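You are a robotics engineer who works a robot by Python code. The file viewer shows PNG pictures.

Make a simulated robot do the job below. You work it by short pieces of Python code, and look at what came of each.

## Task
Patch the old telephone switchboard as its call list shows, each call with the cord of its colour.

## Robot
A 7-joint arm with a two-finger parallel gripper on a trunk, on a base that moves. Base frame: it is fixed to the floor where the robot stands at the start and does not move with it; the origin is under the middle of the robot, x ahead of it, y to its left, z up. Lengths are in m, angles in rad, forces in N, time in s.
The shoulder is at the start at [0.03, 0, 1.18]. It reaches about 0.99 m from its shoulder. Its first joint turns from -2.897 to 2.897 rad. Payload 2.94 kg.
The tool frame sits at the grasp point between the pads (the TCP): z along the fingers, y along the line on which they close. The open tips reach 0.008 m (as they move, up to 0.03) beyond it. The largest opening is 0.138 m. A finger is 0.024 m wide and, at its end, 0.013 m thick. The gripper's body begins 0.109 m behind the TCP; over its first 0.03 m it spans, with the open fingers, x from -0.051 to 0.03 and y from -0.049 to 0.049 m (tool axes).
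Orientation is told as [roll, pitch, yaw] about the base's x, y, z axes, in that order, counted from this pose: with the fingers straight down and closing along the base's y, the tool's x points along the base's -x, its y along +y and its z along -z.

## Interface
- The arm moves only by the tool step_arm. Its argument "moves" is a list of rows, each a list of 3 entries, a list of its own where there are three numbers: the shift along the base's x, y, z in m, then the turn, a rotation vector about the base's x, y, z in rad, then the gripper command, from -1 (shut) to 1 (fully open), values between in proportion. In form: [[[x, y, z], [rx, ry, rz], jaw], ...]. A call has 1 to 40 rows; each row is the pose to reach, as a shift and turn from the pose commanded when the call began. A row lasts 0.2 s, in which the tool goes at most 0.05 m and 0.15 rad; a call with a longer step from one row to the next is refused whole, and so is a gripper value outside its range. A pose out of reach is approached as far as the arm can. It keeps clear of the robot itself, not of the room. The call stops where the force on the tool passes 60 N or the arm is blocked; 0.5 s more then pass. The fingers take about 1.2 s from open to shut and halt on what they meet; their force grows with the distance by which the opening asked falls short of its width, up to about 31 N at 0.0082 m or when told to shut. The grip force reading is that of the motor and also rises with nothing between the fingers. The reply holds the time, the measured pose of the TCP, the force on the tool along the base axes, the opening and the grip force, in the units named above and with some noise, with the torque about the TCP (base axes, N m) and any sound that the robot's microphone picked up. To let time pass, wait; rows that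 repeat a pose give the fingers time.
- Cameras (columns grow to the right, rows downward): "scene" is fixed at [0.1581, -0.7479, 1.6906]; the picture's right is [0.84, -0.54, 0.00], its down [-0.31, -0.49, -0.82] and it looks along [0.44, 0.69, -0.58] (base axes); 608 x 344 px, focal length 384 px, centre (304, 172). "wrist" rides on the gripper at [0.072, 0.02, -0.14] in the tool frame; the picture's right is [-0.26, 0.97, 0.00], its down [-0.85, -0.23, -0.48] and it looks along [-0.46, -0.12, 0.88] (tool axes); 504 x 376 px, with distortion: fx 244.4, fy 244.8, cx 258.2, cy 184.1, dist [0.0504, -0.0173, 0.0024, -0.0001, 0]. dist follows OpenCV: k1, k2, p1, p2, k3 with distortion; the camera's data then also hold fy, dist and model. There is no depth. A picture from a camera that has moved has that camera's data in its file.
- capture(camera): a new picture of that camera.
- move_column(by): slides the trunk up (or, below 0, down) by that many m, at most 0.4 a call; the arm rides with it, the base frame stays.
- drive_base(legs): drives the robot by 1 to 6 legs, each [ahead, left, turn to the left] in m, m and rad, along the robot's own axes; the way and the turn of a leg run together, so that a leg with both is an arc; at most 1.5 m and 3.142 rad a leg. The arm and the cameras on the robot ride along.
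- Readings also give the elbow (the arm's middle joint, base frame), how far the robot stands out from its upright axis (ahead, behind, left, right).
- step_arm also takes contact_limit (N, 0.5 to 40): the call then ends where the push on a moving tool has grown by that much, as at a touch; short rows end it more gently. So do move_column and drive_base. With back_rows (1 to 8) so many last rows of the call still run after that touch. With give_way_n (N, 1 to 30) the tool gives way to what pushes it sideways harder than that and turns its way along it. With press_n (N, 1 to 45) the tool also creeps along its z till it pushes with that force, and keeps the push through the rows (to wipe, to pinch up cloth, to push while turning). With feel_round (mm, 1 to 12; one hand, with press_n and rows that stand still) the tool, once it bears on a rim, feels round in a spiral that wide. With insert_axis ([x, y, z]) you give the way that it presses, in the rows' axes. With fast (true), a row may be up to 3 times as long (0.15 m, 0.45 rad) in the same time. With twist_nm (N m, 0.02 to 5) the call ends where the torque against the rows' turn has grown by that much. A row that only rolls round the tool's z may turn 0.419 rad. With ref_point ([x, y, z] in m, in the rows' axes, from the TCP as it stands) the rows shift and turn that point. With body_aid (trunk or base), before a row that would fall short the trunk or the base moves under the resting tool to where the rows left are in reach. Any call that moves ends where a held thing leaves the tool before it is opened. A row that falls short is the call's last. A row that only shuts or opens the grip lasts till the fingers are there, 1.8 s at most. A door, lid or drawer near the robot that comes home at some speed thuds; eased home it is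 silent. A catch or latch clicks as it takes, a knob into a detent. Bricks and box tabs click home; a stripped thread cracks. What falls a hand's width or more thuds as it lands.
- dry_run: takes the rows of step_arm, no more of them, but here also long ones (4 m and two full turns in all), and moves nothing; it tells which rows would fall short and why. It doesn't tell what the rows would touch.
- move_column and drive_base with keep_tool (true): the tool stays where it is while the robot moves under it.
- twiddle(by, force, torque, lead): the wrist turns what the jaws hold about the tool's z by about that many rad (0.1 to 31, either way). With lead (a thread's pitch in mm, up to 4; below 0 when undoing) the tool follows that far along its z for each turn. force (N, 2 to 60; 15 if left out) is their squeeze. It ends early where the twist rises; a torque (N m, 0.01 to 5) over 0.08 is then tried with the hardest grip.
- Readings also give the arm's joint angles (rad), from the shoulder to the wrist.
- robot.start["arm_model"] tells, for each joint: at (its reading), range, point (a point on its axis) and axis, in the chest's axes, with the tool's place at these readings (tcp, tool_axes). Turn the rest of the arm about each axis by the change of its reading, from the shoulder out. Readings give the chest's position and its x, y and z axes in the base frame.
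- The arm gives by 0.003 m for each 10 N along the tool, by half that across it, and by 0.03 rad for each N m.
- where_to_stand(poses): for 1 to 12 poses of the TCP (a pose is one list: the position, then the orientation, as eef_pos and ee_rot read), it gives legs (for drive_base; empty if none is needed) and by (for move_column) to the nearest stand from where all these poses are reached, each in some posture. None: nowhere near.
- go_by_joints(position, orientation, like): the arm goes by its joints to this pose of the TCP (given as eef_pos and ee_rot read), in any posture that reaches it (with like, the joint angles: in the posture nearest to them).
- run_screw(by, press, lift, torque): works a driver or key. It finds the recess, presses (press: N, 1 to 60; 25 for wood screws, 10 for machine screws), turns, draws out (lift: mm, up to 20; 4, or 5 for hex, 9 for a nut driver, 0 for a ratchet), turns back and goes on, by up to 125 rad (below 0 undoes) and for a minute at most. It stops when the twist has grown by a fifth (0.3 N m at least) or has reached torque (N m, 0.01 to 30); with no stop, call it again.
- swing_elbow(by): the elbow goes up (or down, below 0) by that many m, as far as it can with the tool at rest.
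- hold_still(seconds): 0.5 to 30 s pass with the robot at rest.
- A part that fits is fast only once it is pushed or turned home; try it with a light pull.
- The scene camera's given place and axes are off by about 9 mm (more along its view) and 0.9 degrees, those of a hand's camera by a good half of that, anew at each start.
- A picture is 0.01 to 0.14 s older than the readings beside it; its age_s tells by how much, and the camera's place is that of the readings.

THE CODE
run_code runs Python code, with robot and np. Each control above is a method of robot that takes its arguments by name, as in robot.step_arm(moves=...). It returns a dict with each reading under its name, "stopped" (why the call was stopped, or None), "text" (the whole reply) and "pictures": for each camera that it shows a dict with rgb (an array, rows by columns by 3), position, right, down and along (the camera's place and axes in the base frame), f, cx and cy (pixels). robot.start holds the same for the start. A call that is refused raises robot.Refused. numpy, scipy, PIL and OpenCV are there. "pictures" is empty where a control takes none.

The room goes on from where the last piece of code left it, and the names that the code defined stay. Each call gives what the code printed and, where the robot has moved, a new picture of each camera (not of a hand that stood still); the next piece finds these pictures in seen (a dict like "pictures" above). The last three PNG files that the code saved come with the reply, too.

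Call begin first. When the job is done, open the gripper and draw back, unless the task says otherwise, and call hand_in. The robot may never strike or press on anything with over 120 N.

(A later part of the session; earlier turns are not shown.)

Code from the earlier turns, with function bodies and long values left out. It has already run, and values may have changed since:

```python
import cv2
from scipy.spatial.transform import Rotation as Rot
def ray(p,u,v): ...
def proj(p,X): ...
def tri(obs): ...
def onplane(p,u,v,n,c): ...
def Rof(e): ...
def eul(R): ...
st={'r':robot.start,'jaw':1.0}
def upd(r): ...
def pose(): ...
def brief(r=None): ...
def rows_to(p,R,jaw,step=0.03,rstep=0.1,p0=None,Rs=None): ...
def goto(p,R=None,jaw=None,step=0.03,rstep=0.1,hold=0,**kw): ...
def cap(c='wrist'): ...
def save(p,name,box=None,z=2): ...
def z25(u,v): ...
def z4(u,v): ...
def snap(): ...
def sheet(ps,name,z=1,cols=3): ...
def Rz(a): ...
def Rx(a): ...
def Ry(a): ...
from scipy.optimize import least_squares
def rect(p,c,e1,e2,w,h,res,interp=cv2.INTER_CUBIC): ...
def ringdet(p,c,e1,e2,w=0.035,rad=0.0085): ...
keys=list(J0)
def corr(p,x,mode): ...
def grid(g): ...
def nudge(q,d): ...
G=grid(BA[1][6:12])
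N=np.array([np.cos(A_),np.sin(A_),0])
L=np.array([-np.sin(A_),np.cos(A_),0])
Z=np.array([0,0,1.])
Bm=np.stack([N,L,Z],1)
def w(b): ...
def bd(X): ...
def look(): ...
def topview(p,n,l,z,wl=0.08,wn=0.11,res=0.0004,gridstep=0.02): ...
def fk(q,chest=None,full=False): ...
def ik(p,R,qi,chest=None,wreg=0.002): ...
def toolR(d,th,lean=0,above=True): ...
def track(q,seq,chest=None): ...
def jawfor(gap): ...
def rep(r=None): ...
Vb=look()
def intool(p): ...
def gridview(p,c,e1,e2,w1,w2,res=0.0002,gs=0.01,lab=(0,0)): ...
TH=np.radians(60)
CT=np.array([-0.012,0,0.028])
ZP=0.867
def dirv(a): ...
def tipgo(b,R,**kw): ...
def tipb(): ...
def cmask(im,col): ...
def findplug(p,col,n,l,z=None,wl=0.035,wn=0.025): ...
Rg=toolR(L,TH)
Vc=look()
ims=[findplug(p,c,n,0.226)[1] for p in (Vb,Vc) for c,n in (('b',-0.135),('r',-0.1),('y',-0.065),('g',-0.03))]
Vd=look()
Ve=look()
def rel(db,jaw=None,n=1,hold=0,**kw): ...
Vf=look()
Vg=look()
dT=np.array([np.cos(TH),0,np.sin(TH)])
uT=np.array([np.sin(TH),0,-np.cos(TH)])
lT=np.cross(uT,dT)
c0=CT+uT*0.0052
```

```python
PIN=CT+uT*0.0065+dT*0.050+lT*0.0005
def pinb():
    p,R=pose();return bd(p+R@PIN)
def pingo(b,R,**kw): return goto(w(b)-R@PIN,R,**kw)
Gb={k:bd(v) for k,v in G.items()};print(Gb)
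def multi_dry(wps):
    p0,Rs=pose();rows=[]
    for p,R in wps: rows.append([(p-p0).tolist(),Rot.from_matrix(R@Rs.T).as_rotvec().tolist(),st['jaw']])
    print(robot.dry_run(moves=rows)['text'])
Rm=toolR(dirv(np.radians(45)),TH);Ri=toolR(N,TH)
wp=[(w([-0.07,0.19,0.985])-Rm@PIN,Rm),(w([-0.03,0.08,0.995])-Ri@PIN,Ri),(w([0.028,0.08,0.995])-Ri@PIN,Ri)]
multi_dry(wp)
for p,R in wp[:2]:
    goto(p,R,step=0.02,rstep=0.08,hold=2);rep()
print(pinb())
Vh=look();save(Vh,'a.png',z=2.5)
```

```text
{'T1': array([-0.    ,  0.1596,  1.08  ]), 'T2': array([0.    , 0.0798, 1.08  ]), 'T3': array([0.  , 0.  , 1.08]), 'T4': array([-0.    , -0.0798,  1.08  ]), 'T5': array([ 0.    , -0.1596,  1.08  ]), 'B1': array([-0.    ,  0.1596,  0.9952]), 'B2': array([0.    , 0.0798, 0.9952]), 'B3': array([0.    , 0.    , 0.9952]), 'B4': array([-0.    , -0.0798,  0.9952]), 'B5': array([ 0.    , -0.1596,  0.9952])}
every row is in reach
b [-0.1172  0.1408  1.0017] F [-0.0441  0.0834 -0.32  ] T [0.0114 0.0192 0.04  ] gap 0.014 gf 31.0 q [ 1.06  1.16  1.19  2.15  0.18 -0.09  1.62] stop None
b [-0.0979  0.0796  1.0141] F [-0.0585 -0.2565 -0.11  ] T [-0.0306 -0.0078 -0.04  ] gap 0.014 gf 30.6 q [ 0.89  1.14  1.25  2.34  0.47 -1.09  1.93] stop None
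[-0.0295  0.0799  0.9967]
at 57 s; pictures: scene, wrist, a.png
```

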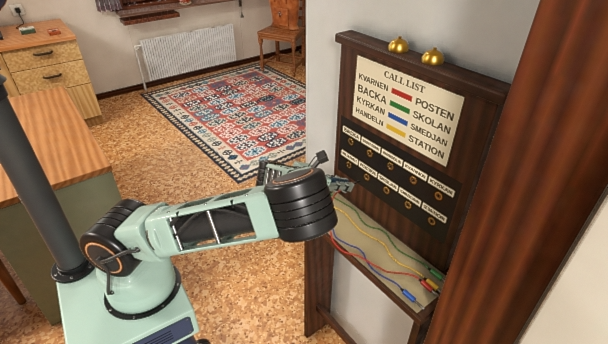

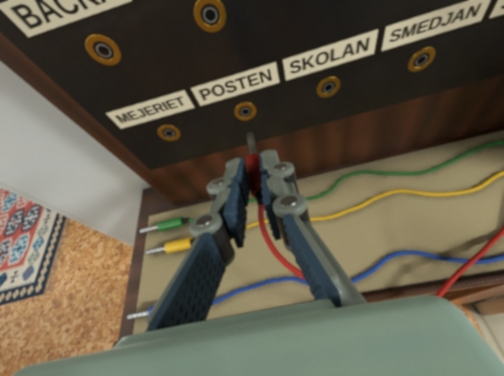

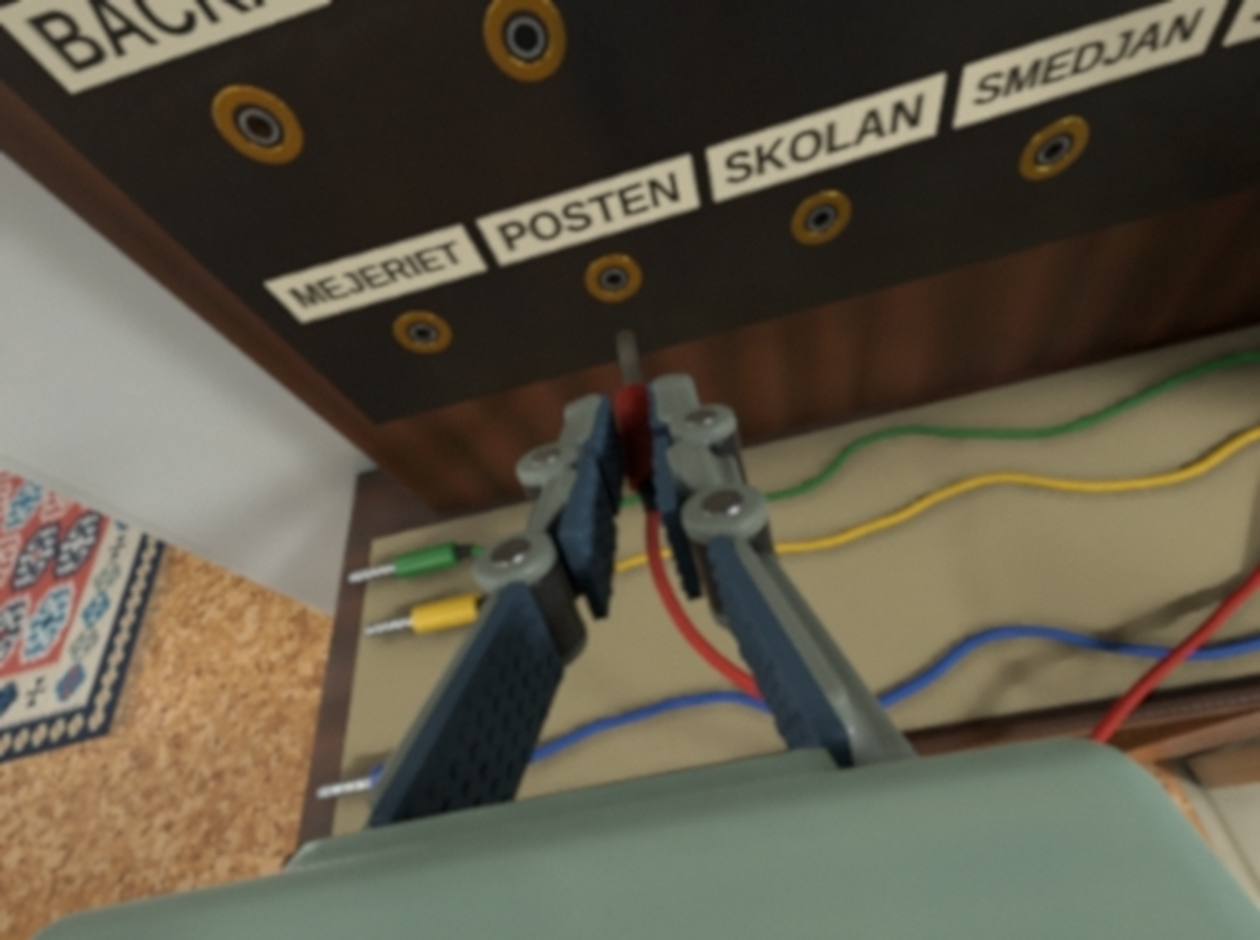

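```python
def pnp(p,ks=None,verbose=True):
    ob=[]
    for k in keys:
        c=proj(p,G[k])[0]
        if not(10<c[0]<494 and 10<c[1]<300): continue
        uv,sc,im=ringdet(p,G[k],-L,-Z,w=0.022)
        if sc>0.88: ob.append((k,uv))
    if not ob: print('no rings');return p
    def f(d):
        q=nudge(p,d);return np.concatenate([(proj(q,G[k])[0]-uv)/0.15 for k,uv in ob]+[d/[.001,.001,.001,.002,.002,.002]])
    r=least_squares(f,np.zeros(6),x_scale=0.001);d=r.x
    q=nudge(p,d);q['tp']=p['tp']+d[:3];q['tR']=Rot.from_rotvec(d[3:]).as_matrix()@p['tR']
    if verbose: print('pnp',[k for k,_ in ob],d[:3]@Bm,d[3:]@Bm,'rms',np.sqrt((r.fun[:-6]**2).mean()).round(2))
    return q
q=pnp(Vh);print('pin',bd(q['tp']+q['tR']@PIN),'dir',(q['tR']@dT)@Bm)
save(seen['scene'],'a.png',(290,150,470,344),6)
c0=CT+uT*0.0065
save(gridview(intool(Vh),c0+dT*0.03,-lT,-dT,0.02,0.06,res=0.00015),'b.png',z=1)
```

```text
pnp ['T1', 'T2', 'B1', 'B2', 'B3', 'B4'] [-0.0006 -0.0012  0.0013] [0.0016 0.0026 0.0022] rms 1.31
pin [-0.0301  0.0789  0.9978] dir [ 1.     -0.0024  0.0052]
at 57 s; pictures: a.png, b.png
```

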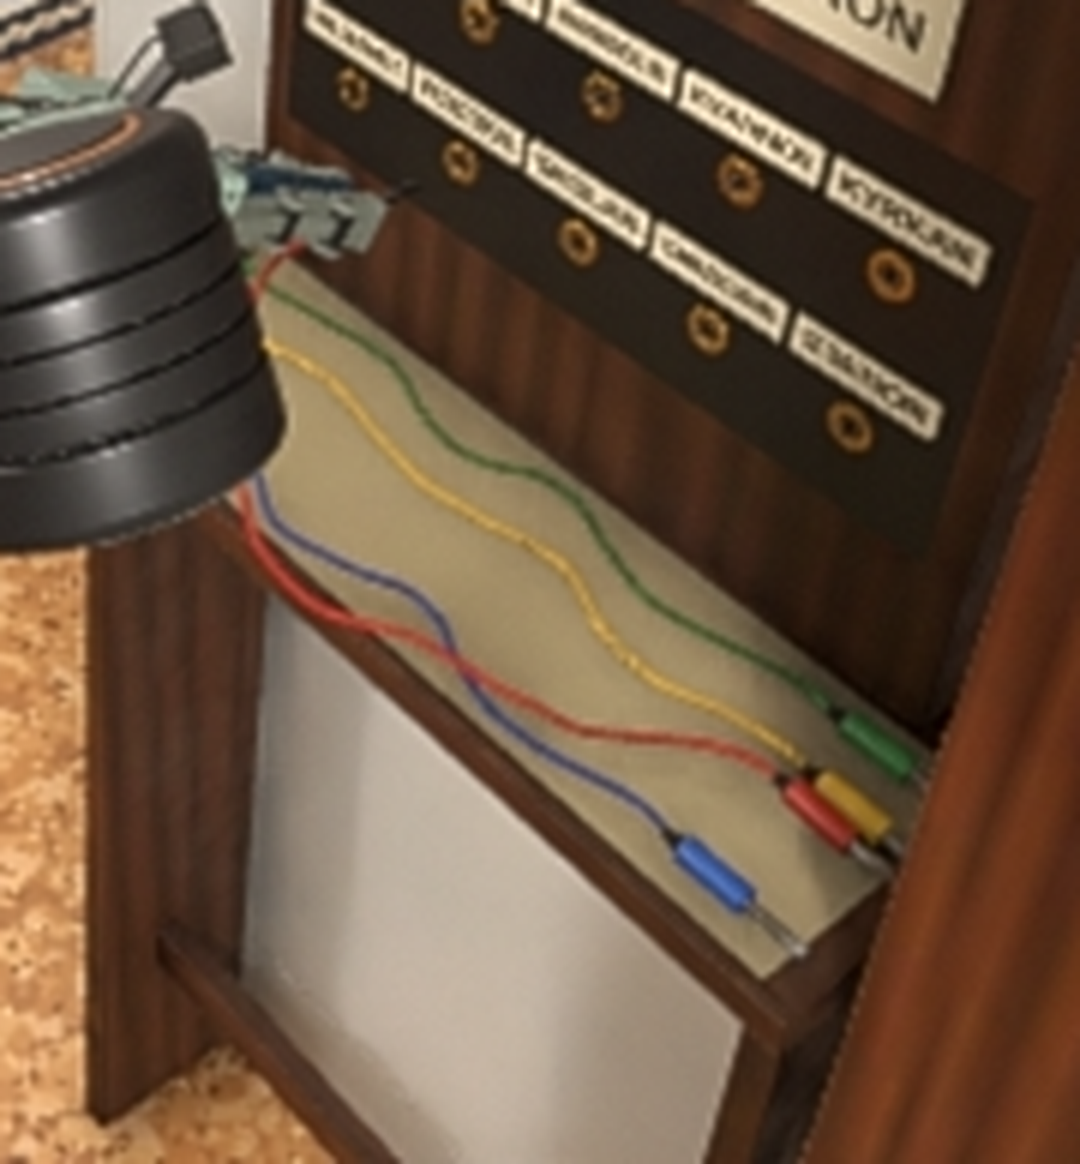

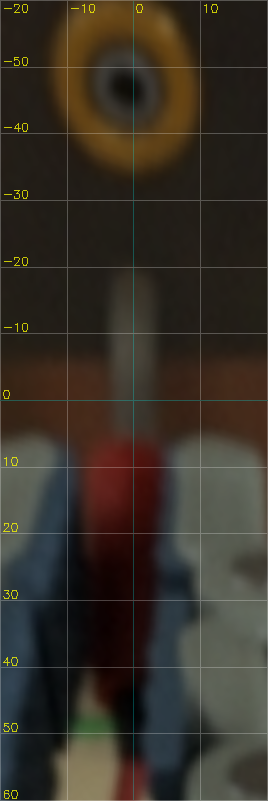

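```python
def pnp(p,verbose=True):
    ob=[]
    for k in keys:
        if (G[k]-p['position'])@p['along']<0.05: continue
        cs=proj(p,np.array([G[k]+0.014*(a*L+b*Z) for a,b in((1,0),(-1,0),(0,1),(0,-1))]))
        if cs.min()<0 or cs[:,0].max()>503 or cs[:,1].max()>300: continue
        uv,sc,im=ringdet(p,G[k],-L,-Z,w=0.021)
        if sc>0.9: ob.append((k,uv))
    if not ob: print('no rings');return p
    def f(d):
        q=nudge(p,d);return np.concatenate([(proj(q,G[k])[0]-uv)/0.15 for k,uv in ob]+[d/[.001,.001,.001,.002,.002,.002]])
    r=least_squares(f,np.zeros(6),x_scale=0.001,loss='soft_l1',f_scale=2);d=r.x
    q=nudge(p,d);q['tp']=p['tp']+d[:3];q['tR']=Rot.from_rotvec(d[3:]).as_matrix()@p['tR']
    if verbose: print('pnp',[k for k,_ in ob],d[:3]@Bm,d[3:]@Bm,'rms',(np.sqrt((r.fun[:-6]**2).mean())*.15).round(2))
    return q
def servo(k,n,iters=3,tol=0.0005):
    tgt=Gb[k]+[n,0,0]
    for i in range(iters+1):
        v=look();q=pnp(v);pb=bd(q['tp']+q['tR']@PIN);e=tgt-pb
        print('pin',pb,'err',e,'dir',(q['tR']@dT)@Bm)
        if (np.abs(e[1:]).max()<tol and abs(e[0])<0.002) or i==iters: break
        rel(e,n=max(1,int(np.linalg.norm(e)/0.005)+1),hold=2,contact_limit=4)
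        if st['r']['stopped']: rep();break
    return v
v=servo('B2',-0.006)
sheet([gridview(intool(v),c0+dT*0.03,-lT,-dT,0.03,0.05,res=0.00015)],'b.png',cols=1)
```

```text
pnp ['T1', 'B1', 'B2', 'B3', 'B4'] [-0.0005 -0.001   0.0009] [0.001  0.0004 0.0013] rms 0.07
pin [-0.0301  0.079   0.9976] err [ 0.0241  0.0009 -0.0024] dir [ 1.     -0.0033  0.0074]
pnp ['T1', 'B1', 'B2', 'B3', 'B4'] [-0.0012 -0.0001  0.0015] [0.0008 0.0003 0.0016] rms 0.06
pin [-0.006   0.0805  0.9945] err [-0.     -0.0007  0.0006] dir [ 1.     -0.001   0.0055]
pnp ['T1', 'B1', 'B2', 'B3', 'B4'] [-0.0012 -0.0001  0.0015] [0.001  0.0004 0.0016] rms 0.06
pin [-0.0061  0.0805  0.9946] err [ 0.0001 -0.0007  0.0006] dir [ 1.     -0.001   0.0055]
pnp ['T1', 'T2', 'B1', 'B2', 'B3', 'B4'] [-0.0006 -0.0013  0.0012] [0.0007 0.0002 0.0013] rms 0.04
pin [-0.0059  0.0788  0.9956] err [-0.0001  0.001  -0.0004] dir [ 1.     -0.0013  0.0056]
at 60 s; pictures: scene, wrist, b.png
```

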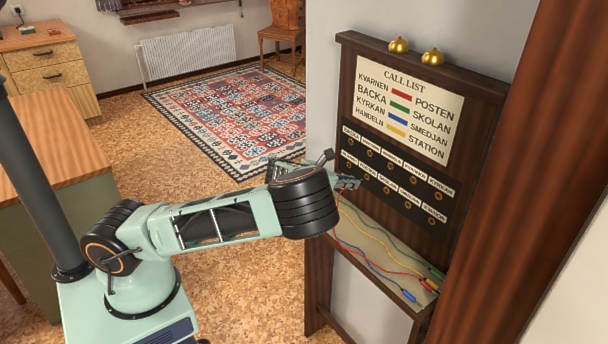

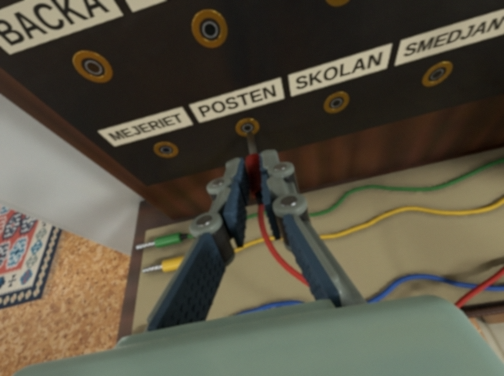

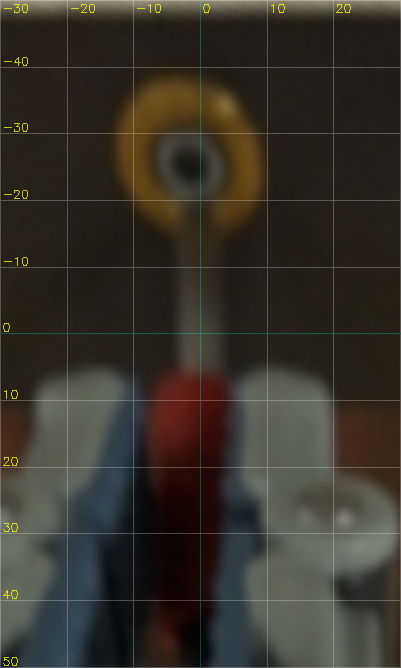

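```python
rel([0.002,0.0005,-0.0002],n=1,hold=1,contact_limit=6);rep();print(pinb())
rel([0.016,0,0],n=10,contact_limit=6);rep();print(pinb())
v=look();q=pnp(v);print(bd(q['tp']+q['tR']@PIN))
sheet([gridview(intool(v),c0+dT*0.03,-lT,-dT,0.03,0.05,res=0.00015)],'b.png',cols=1)
```

```text
b [-0.0727  0.0798  1.013 ] F [ 0.3632 -0.5274  0.3   ] T [ 0.0292 -0.0121  0.02  ] gap 0.014 gf 30.7 q [ 0.85  1.15  1.23  2.26  0.48 -1.04  1.9 ] stop None
[-0.0044  0.0802  0.9955]
b [-0.058   0.0802  1.0125] F [-1.2322  0.9908 -0.2   ] T [0.0506 0.0064 0.06  ] gap 0.014 gf 31.0 q [ 0.83  1.15  1.23  2.2   0.49 -1.01  1.89] stop None
[0.0104 0.0807 0.995 ]
pnp ['T1', 'T2', 'B1', 'B3', 'B4'] [ 0.0005 -0.0008  0.0007] [ 0.0009 -0.0001  0.0016] rms 0.04
[0.0108 0.08   0.9957]
at 63 s; pictures: scene, wrist, b.png
```

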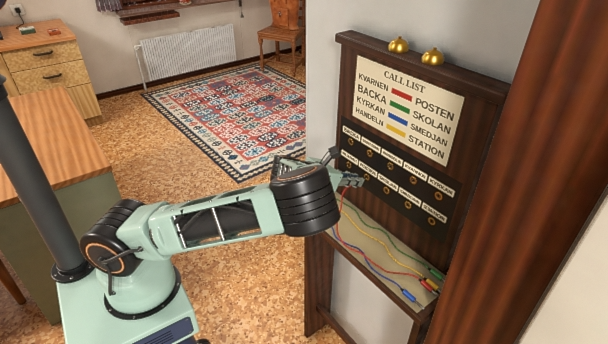

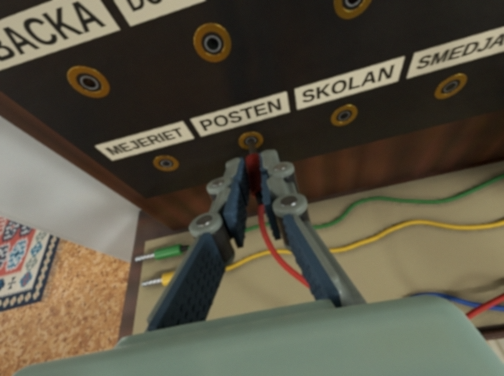

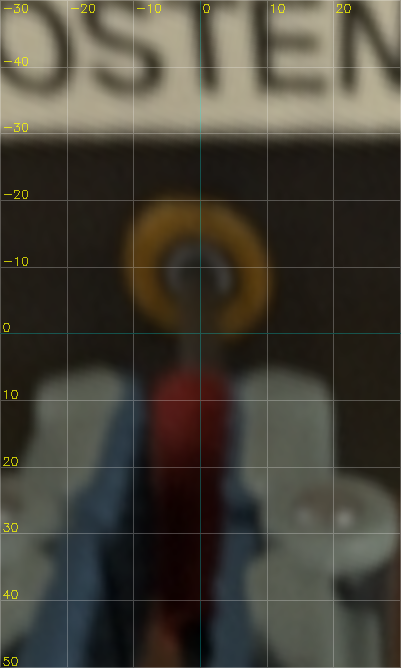

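```python
for i in range(12):
    r=rel([0.002,0,0],n=1,hold=2)
    F=np.array(r.get('mean force',r['force']))@Bm
    extra=[l for l in r['text'].split('\n') if not any(l.startswith(k) for k in('time_s','eef','ee_rot','force','mean force','torque','finger','grip','joint','elbow','trunk','robot x','stands','chest'))]
    print(pinb(),F,np.array(r['torque'])@Bm,extra)
    if F[0]<-14: break
v=look();q=pnp(v);print(bd(q['tp']+q['tR']@PIN))
sheet([gridview(intool(v),c0+dT*0.03,-lT,-dT,0.03,0.05,res=0.00015)],'b.png',cols=1)
```

```text
[0.0141 0.082  0.9957] [-3.4902  0.5414 -0.23  ] [-0.037   0.0428  0.04  ] []
[0.0156 0.0799 0.9961] [-2.6665  0.8432 -0.09  ] [0.0121 0.0292 0.03  ] []
[0.0174 0.0811 0.9961] [-2.5775  0.6864 -0.45  ] [-0.0149  0.0713  0.06  ] []
[0.0181 0.0804 0.995 ] [-4.0757  0.9043  0.97  ] [0.0136 0.0492 0.03  ] []
[0.0189 0.0806 0.9948] [-6.196  0.836  0.73 ] [0.0186 0.119  0.01  ] []
[0.0204 0.0806 0.9955] [-7.9524  0.3906 -0.5   ] [0.0036 0.1902 0.03  ] []
[0.0215 0.081  0.9956] [-10.2844   0.1671   0.4   ] [0.0022 0.1703 0.02  ] []
[0.0222 0.0803 0.996 ] [-9.7502 -0.0718  2.06  ] [0.0186 0.119  0.    ] []
[0.0262 0.0799 0.9951] [-8.9486  0.2015  0.42  ] [-0.0071  0.181   0.01  ] []
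[0.0293 0.0802 0.9953] [-8.8388  0.334   0.04  ] [ 0.0029  0.1803 -0.03  ] []
[0.0291 0.0789 0.9961] [-8.6836 -0.0181  0.09  ] [-0.0284  0.1625 -0.03  ] ['heard: snap']
[0.0309 0.08   0.9964] [-11.1652  -0.0905   0.84  ] [-0.0092  0.151  -0.04  ] []
pnp ['T1', 'T2', 'B1', 'B3', 'B4'] [-0.0003  0.0001 -0.0006] [0.001  0.     0.0015] rms 0.05
[0.0306 0.0802 0.9958]
at 72 s; pictures: scene, wrist, b.png
```

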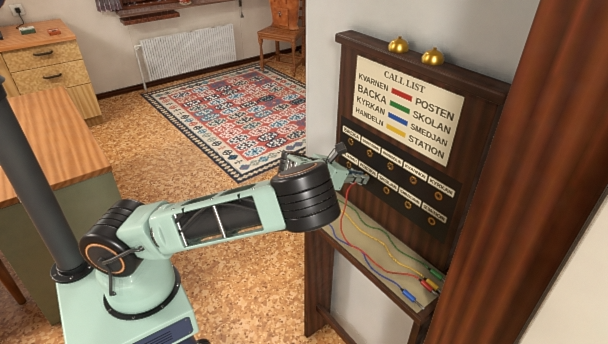

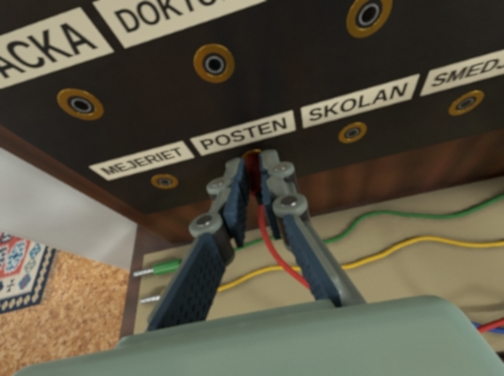

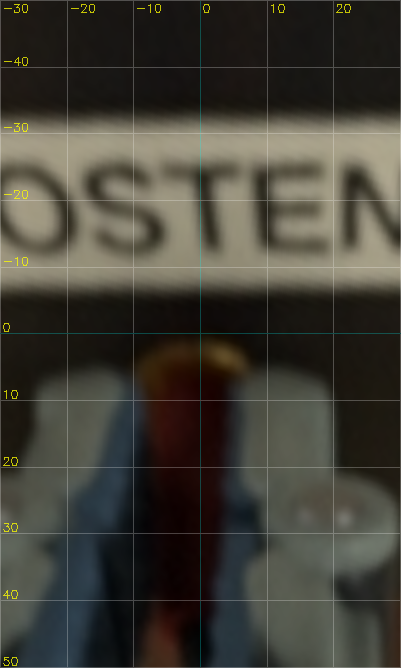

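```python
def stepn(d,db=(0,0)):
    r=rel([d,db[0],db[1]],n=1,hold=2)
    F=np.array(r.get('mean force',r['force']))@Bm
    extra=[l for l in r['text'].split('\n') if not any(l.startswith(k) for k in('time_s','eef','ee_rot','force','mean force','torque','finger','grip','joint','elbow','trunk','robot x','stands','chest'))]
    print(pinb(),F.round(1),(np.array(r['torque'])@Bm).round(2),extra);return F,extra
for i in range(3):
    F,_=stepn(0.0015)
    if F[0]<-16:break
for i in range(10):
    F,_=stepn(-0.0015 if F[0]<-4 else -0.001)
    if F[0]>1.8:break
```

```text
[0.031  0.08   0.9963] [-13.9  -0.2   2.8] [ 0.01  0.21 -0.02] []
[0.0309 0.0801 0.9963] [-16.9  -0.5   2.9] [-0.01  0.2   0.01] []
[0.0309 0.0802 0.9962] [-15.3  -0.8   2.4] [-0.    0.22 -0.04] []
[0.031  0.0802 0.9963] [-11.9  -0.2   2.2] [ 0.02  0.24 -0.01] []
[0.031  0.0802 0.9963] [-8.3 -0.3  1.8] [-0.01  0.14  0.  ] []
[0.031  0.0802 0.9964] [-5.   0.5  0.3] [0.02 0.1  0.02] []
[0.031  0.0803 0.9965] [-1.9  1.   1.3] [0.05 0.09 0.03] []
[0.031  0.08   0.9966] [1.  2.2 0.5] [ 0.06 -0.    0.07] []
[0.0309 0.08   0.9966] [ 2.1  2.4 -0.1] [0.04 0.01 0.07] []
at 78 s; pictures: scene, wrist
```

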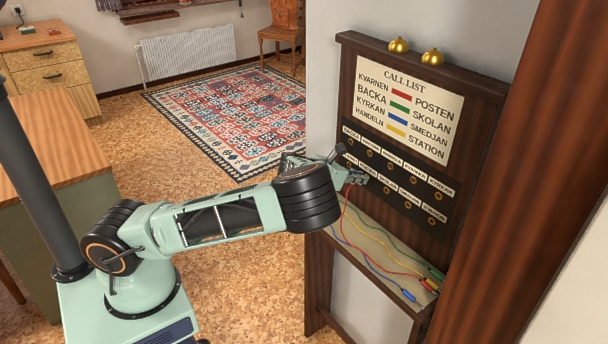

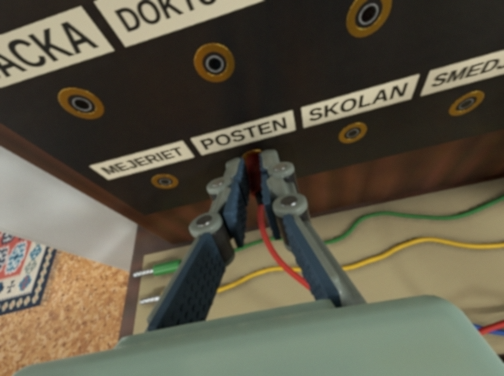

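```python
def release():
    rel([0.0006,0,0],hold=1)
    rel([0,0,0],jaw=jawfor(0.034),hold=3);rep()
    rel([-0.025,0,0.03],n=4);
    rel([-0.05,0,0.03],n=4,hold=1);rep()
release()
v1=look()
Rr=toolR(dirv(np.radians(-45)),np.radians(50))
multi_dry([(w([-0.12,-0.12,1.0])-Rr@CT,Rr)])
tipgo([-0.12,-0.12,1.0],Rr,hold=2);rep()
v2=look()
sheet([v1,v2],'a.png',cols=2,z=1.7)
save(topview(v2,-0.09,-0.21,0.8675,wl=0.09,wn=0.1,res=0.00025),'b.png',z=1)
```

```text
b [-0.0377  0.079   1.0141] F [0.2673 0.2315 0.08  ] T [-0.0093  0.0107 -0.02  ] gap 0.0336 gf 0.1 q [ 0.81  1.16  1.22  2.14  0.5  -0.98  1.87] stop None
b [-0.1131  0.0795  1.0734] F [ 0.4199 -1.133  -0.6   ] T [-0.0021 -0.0299  0.01  ] gap 0.0336 gf 0.2 q [ 0.98  0.98  1.4   2.39  0.65 -1.02  1.91] stop None
every row is in reach
b [-0.1292 -0.1111  1.027 ] F [-0.0115 -0.1596  0.08  ] T [ 0.0014  0.0199 -0.02  ] gap 0.0336 gf 0.0 q [ 0.95  1.    1.28  2.15  1.07 -1.36  2.07] stop None
at 85 s; pictures: scene, wrist, a.png, b.png
```

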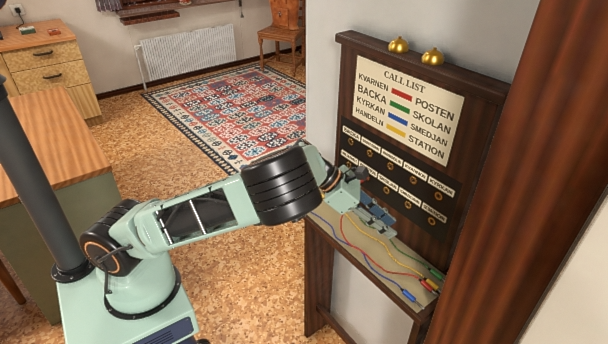

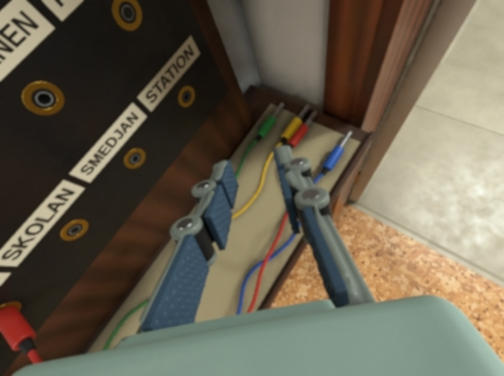

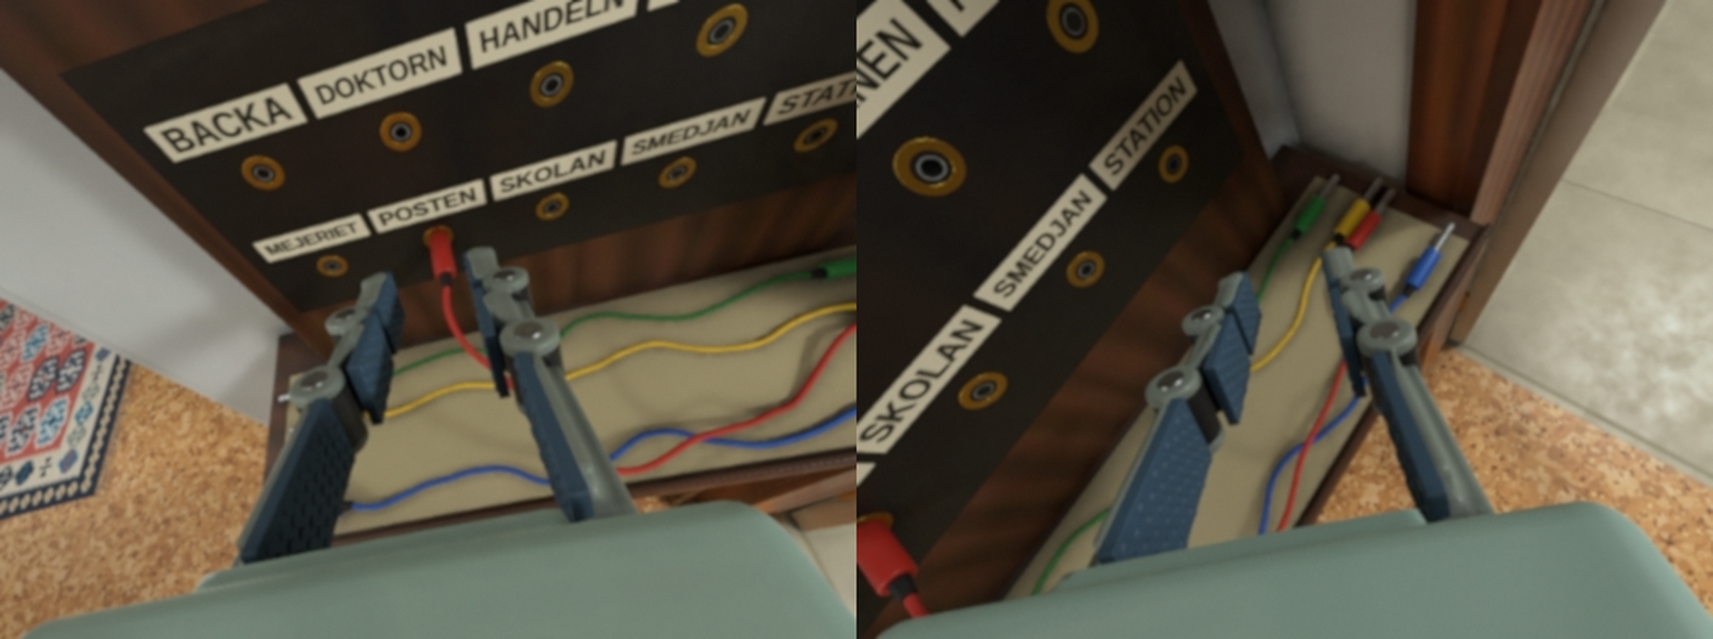

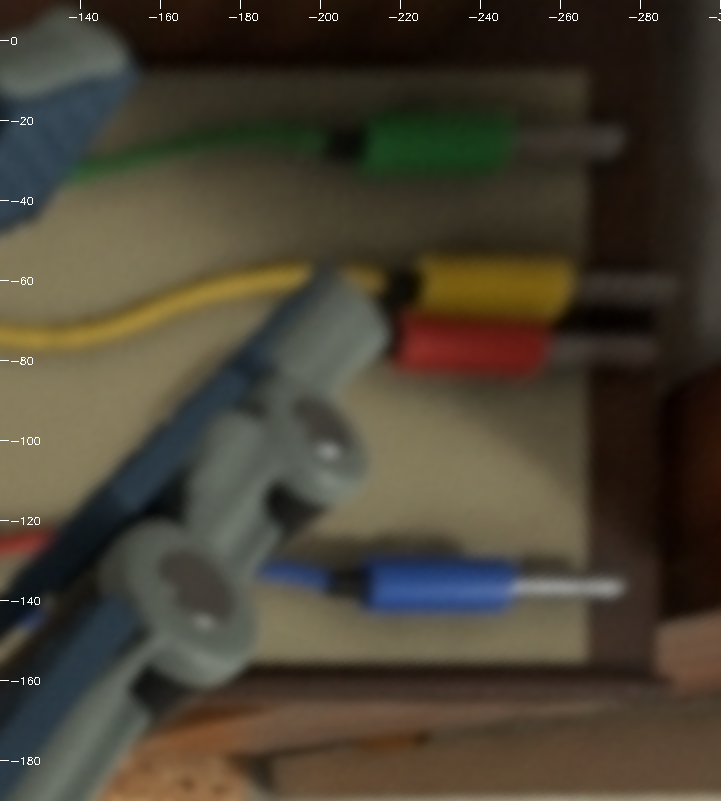

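```python
def tp(b,hd,th=TH):
    R=toolR(dirv(np.radians(hd)),th);return w(b)-R@CT,R
q=np.array(st['r']['joint angles'])
for hd in (-60,-70,-80,-90):
    track(q,[('h%d'%hd,*tp([-0.09,-0.2,0.95],hd)),('  down',*tp([-0.09,-0.22,0.862],hd))])
    multi_dry([tp([-0.09,-0.2,0.95],hd),tp([-0.09,-0.22,0.862],hd)])
```

```text
h-60 [ 0.78  1.17  1.04  1.93  0.88 -1.54  2.27] 0.0 elbow [-0.43 -0.19  1.3 ]
  down [ 0.75  1.33  0.9   1.85  0.73 -1.5   2.35] 0.0 elbow [-0.41 -0.19  1.25]
every row is in reach
h-70 [ 0.68  1.2   1.04  1.78  1.   -1.64  2.3 ] 0.0 elbow [-0.4  -0.16  1.29]
  down [ 0.65  1.36  0.91  1.7   0.87 -1.58  2.38] 0.0 elbow [-0.39 -0.17  1.23]
every row is in reach
h-80 [ 0.59  1.25  1.03  1.61  1.1  -1.74  2.33] 0.0 elbow [-0.38 -0.14  1.28]
  down [ 0.57  1.4   0.92  1.53  1.   -1.66  2.39] 0.0 elbow [-0.37 -0.14  1.22]
every row is in reach
h-90 [ 0.5   1.3   1.02  1.41  1.19 -1.82  2.33] 0.0 elbow [-0.36 -0.12  1.26]
  down [ 0.48  1.45  0.93  1.32  1.1  -1.73  2.38] 0.0 elbow [-0.35 -0.12  1.2 ]
every row is in reach
at 85 s; pictures: scene, wrist
```

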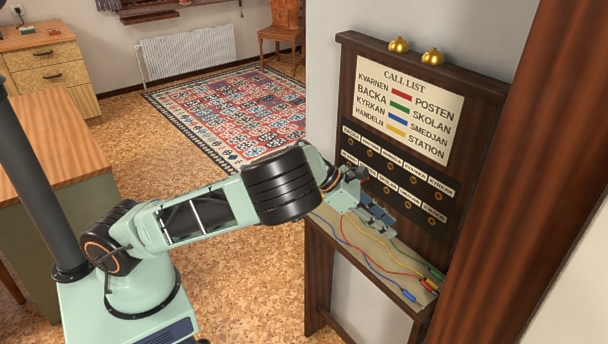

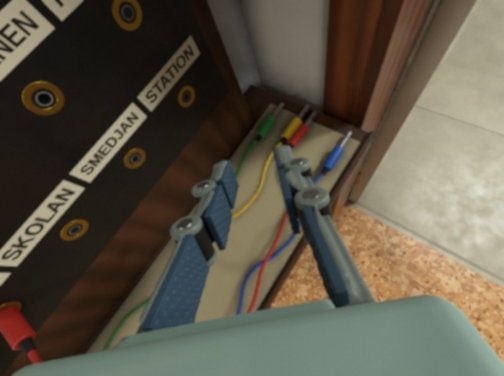

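```python
goto(*tp([-0.10,-0.15,0.96],-65),jaw=jawfor(0.06),hold=2);rep()
v3=look();q3=pnp(v3)
save(topview(q3,-0.085,-0.18,0.866,wl=0.13,wn=0.09,res=0.00025),'b.png',z=1)
save(v3,'a.png',z=2.5)
```

```text
b [-0.1098 -0.1335  0.9839] F [-0.2593  0.0186 -0.11  ] T [0.0214 0.0185 0.01  ] gap 0.0596 gf 0.0 q [ 0.64  1.16  1.05  1.9   1.02 -1.67  2.35] stop None
pnp ['B4', 'B5'] [ 0.0011 -0.0005  0.0001] [ 0.0003 -0.     -0.0003] rms 0.03
at 86 s; pictures: scene, wrist, b.png, a.png
```

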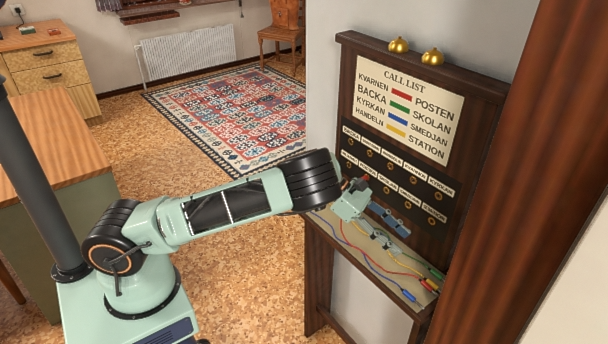

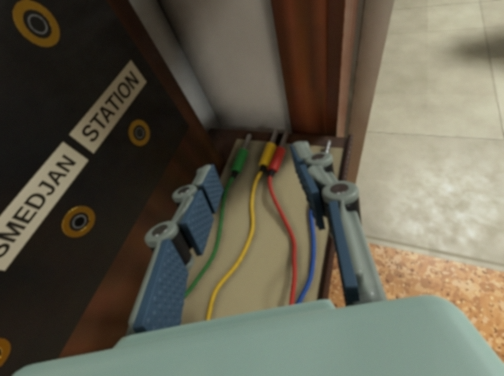

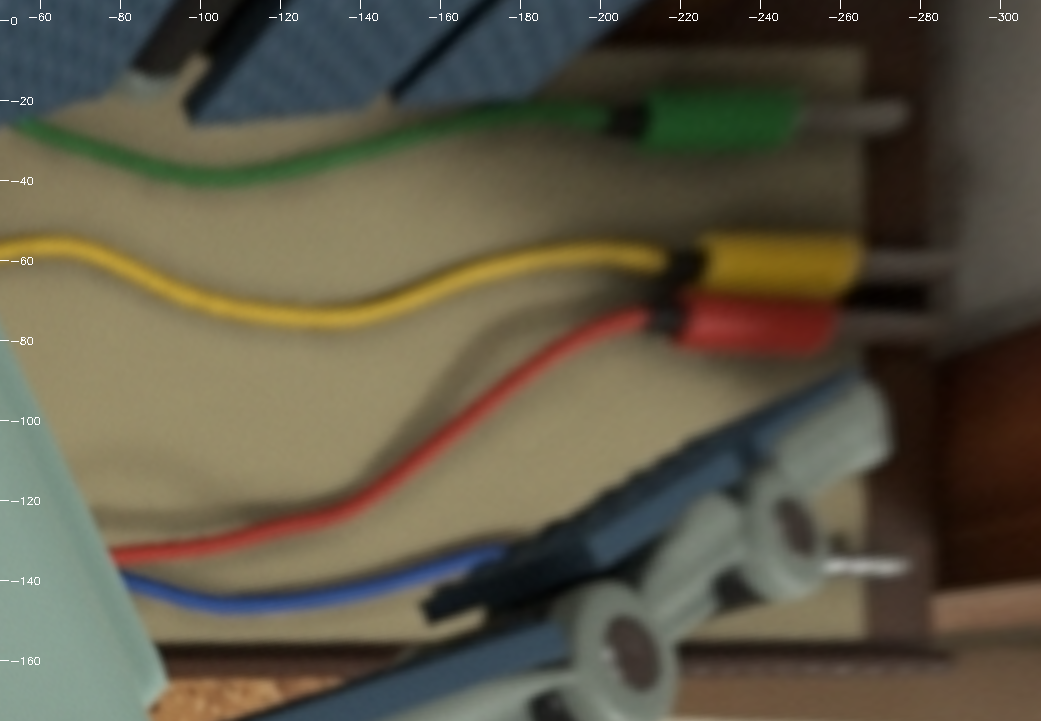

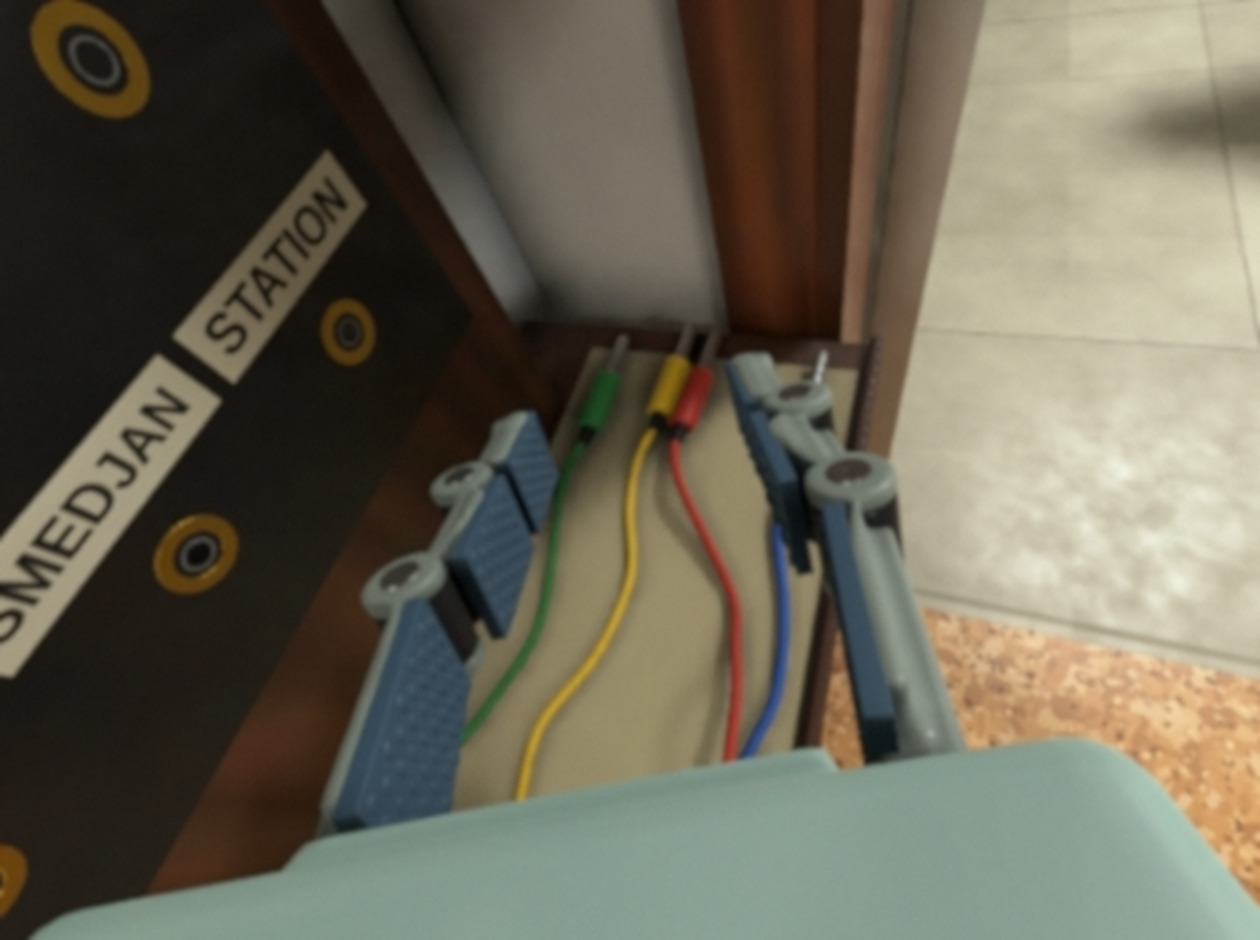

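```python
goto(*tp([-0.091,-0.176,0.90],-60),jaw=jawfor(0.017),hold=2);rep();print(tipb())
v4=look()
goto(*tp([-0.091,-0.176,0.8625],-60),step=0.004,contact_limit=3,hold=1);rep();print(tipb())
v5=look()
sheet([v4['rgb'][80:300,150:370],v5['rgb'][80:300,150:370]],'a.png',cols=2,z=3.5)
```

```text
b [-0.0988 -0.1604  0.9244] F [ 0.3091 -0.3029 -0.19  ] T [-0.0392  0.0128  0.    ] gap 0.0167 gf 0.0 q [ 0.67  1.25  0.95  1.88  0.85 -1.56  2.36] stop None
[-0.0899 -0.1764  0.9   ]
b [-0.0998 -0.1598  0.8866] F [0.8481 0.6409 0.5   ] T [-0.0306 -0.0078  0.01  ] gap 0.0167 gf 0.1 q [ 0.64  1.32  0.89  1.85  0.8  -1.55  2.4 ] stop None
[-0.0907 -0.1757  0.8622]
at 90 s; pictures: scene, wrist, a.png
```

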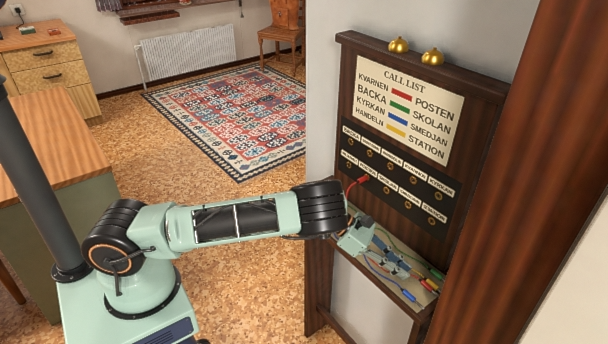

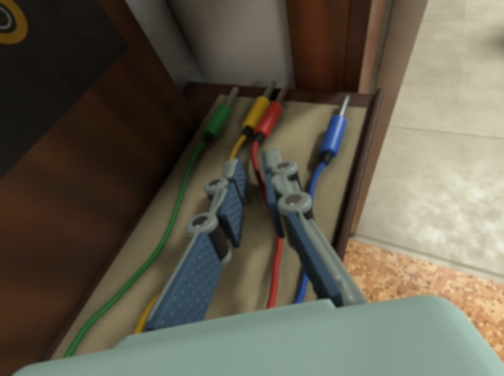

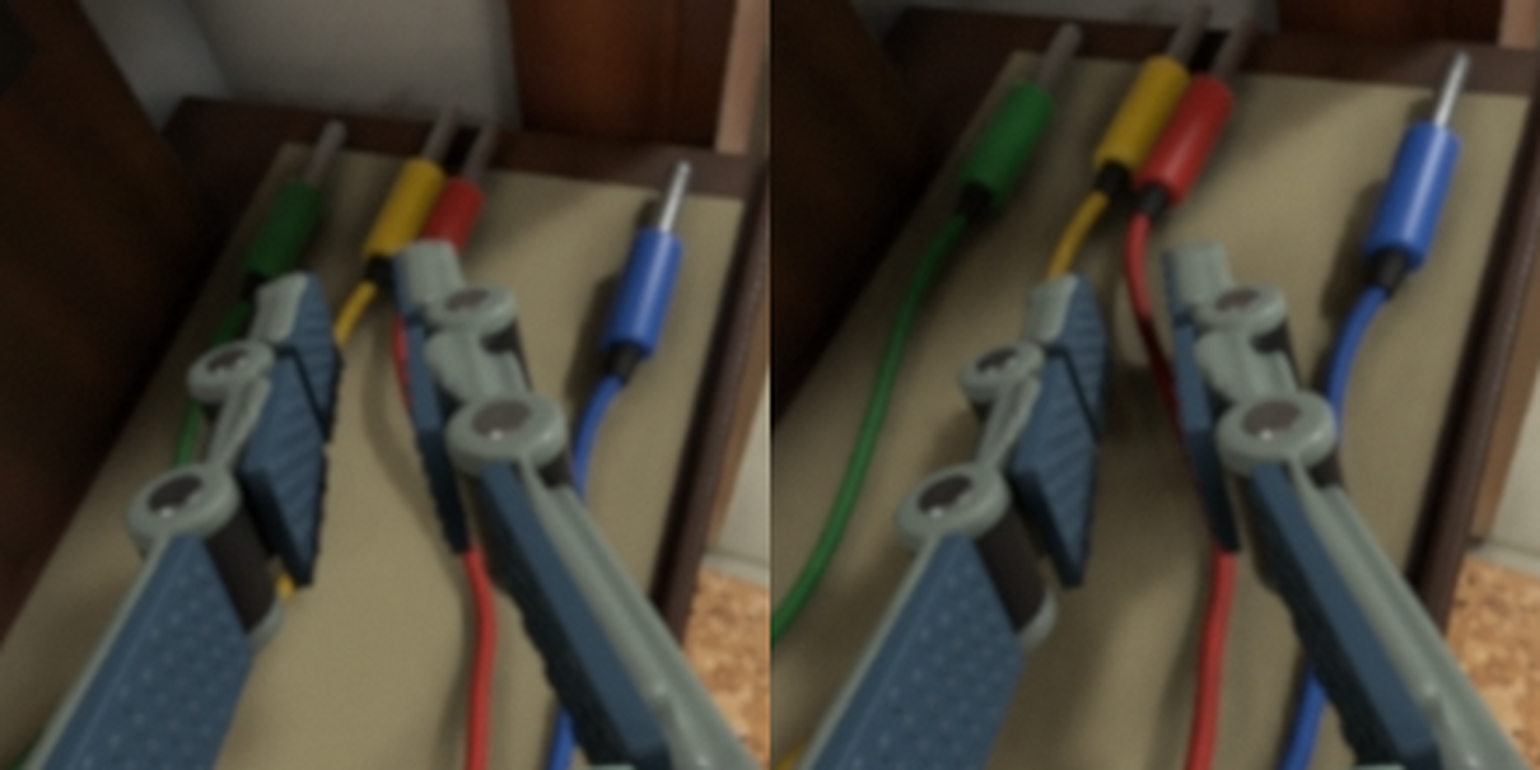

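```python
rel([0,0,0],jaw=-1,hold=1);rep()
rel([-0.017,0.035,0.002],n=10,hold=2,contact_limit=6);rep()
v4=look()
rel([0,0,0],jaw=jawfor(0.016),hold=3);rep()
v5=look()
rel([0,0,0.05],n=6,hold=2);rep()
v6=look()
sheet([x['rgb'][60:300,150:390] for x in (v4,v5,v6)],'a.png',cols=3,z=2.3)
save(topview(v6,-0.085,-0.18,0.8675,wl=0.11,wn=0.08,res=0.00025),'b.png',z=1)
```

```text
b [-0.0997 -0.1598  0.8866] F [ 0.4403 -0.0116  0.02  ] T [0.0107 0.0093 0.    ] gap 0.0028 gf 31.0 q [ 0.65  1.32  0.89  1.85  0.8  -1.55  2.41] stop None
b [-0.1172 -0.1241  0.8885] F [ 0.7301 -0.5838 -0.29  ] T [-0.0007 -0.01   -0.01  ] gap 0.0028 gf 31.4 q [ 0.61  1.33  0.92  1.91  0.82 -1.64  2.46] stop None
b [-0.1171 -0.1242  0.8886] F [ 0.3149 -0.0828  0.19  ] T [-0.0207 -0.0085  0.02  ] gap 0.0156 gf 0.0 q [ 0.61  1.33  0.92  1.91  0.82 -1.64  2.46] stop None
b [-0.1162 -0.1237  0.9385] F [-0.52   0.298  0.08 ] T [ 0.0328  0.0377 -0.02  ] gap 0.0156 gf 0.2 q [ 0.64  1.23  0.99  1.96  0.89 -1.64  2.41] stop None
at 97 s; pictures: scene, wrist, a.png, b.png
```

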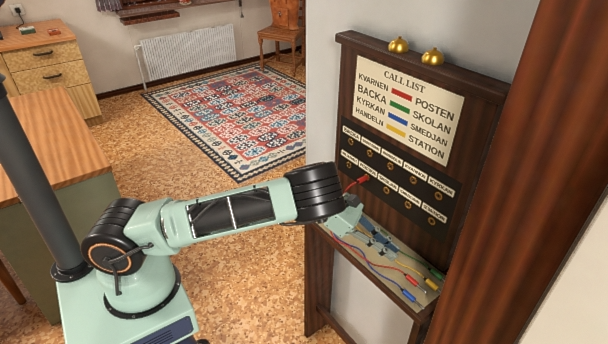

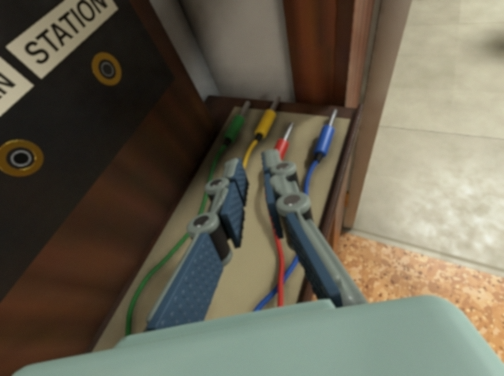

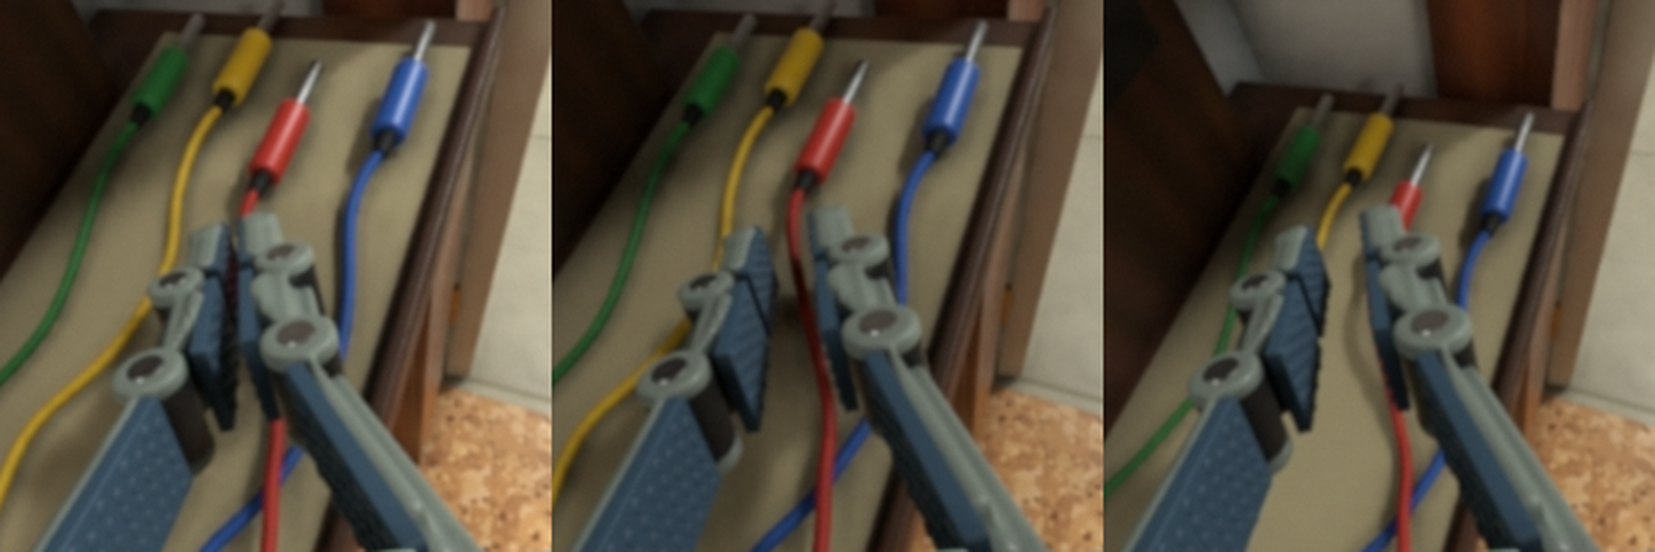

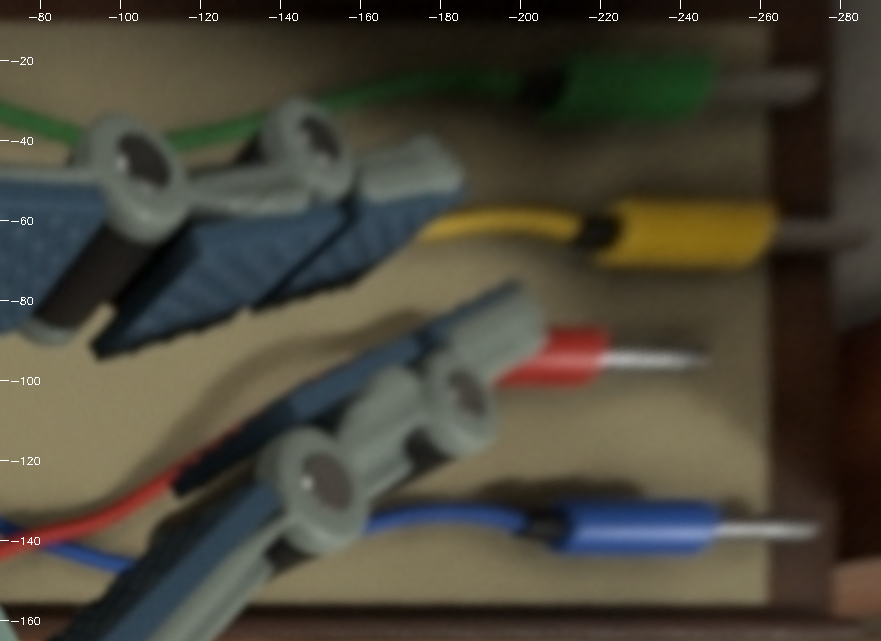

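```python
def foot(p,n,l,hd,gap,z=0.8675,half=0.06):
    res=0.0002;im=topview(p,n,l,z,wl=half,wn=half,res=res,gridstep=0.01)
    d=np.array([np.cos(np.radians(hd)),np.sin(np.radians(hd))]);s=np.array([-d[1],d[0]])
    px=lambda b:(int(round((l-b[1]+half)/res)),int(round((n-b[0]+half)/res)))
    c=np.array([n,l])
    for sg in(-1,1):
        P=[c+d*a+s*sg*b for a,b in((-0.011,gap/2),(0.004,gap/2),(0.004,gap/2+0.013),(-0.011,gap/2+0.013))]
        cv2.polylines(im,[np.array([px(x) for x in P])],True,(0,255,255),1)
    cv2.drawMarker(im,px(c),(255,255,255),cv2.MARKER_CROSS,12)
    for a in(0.022,0.05):cv2.drawMarker(im,px(c+d*a),(255,0,255),cv2.MARKER_CROSS,8)
    return im
goto(*tp([-0.094,-0.199,0.90],-80),jaw=jawfor(0.026),hold=2,step=0.02);rep()
v4=look();save(foot(v4,-0.094,-0.199,-80,0.024),'a.png',z=1.3)
```

```text
b [-0.098  -0.1829  0.9249] F [ 0.4194 -0.5815  0.27  ] T [ 0.0299 -0.0021 -0.03  ] gap 0.0253 gf 0.2 q [ 0.57  1.34  0.99  1.59  1.04 -1.72  2.38] stop None
at 98 s; pictures: scene, wrist, a.png
```

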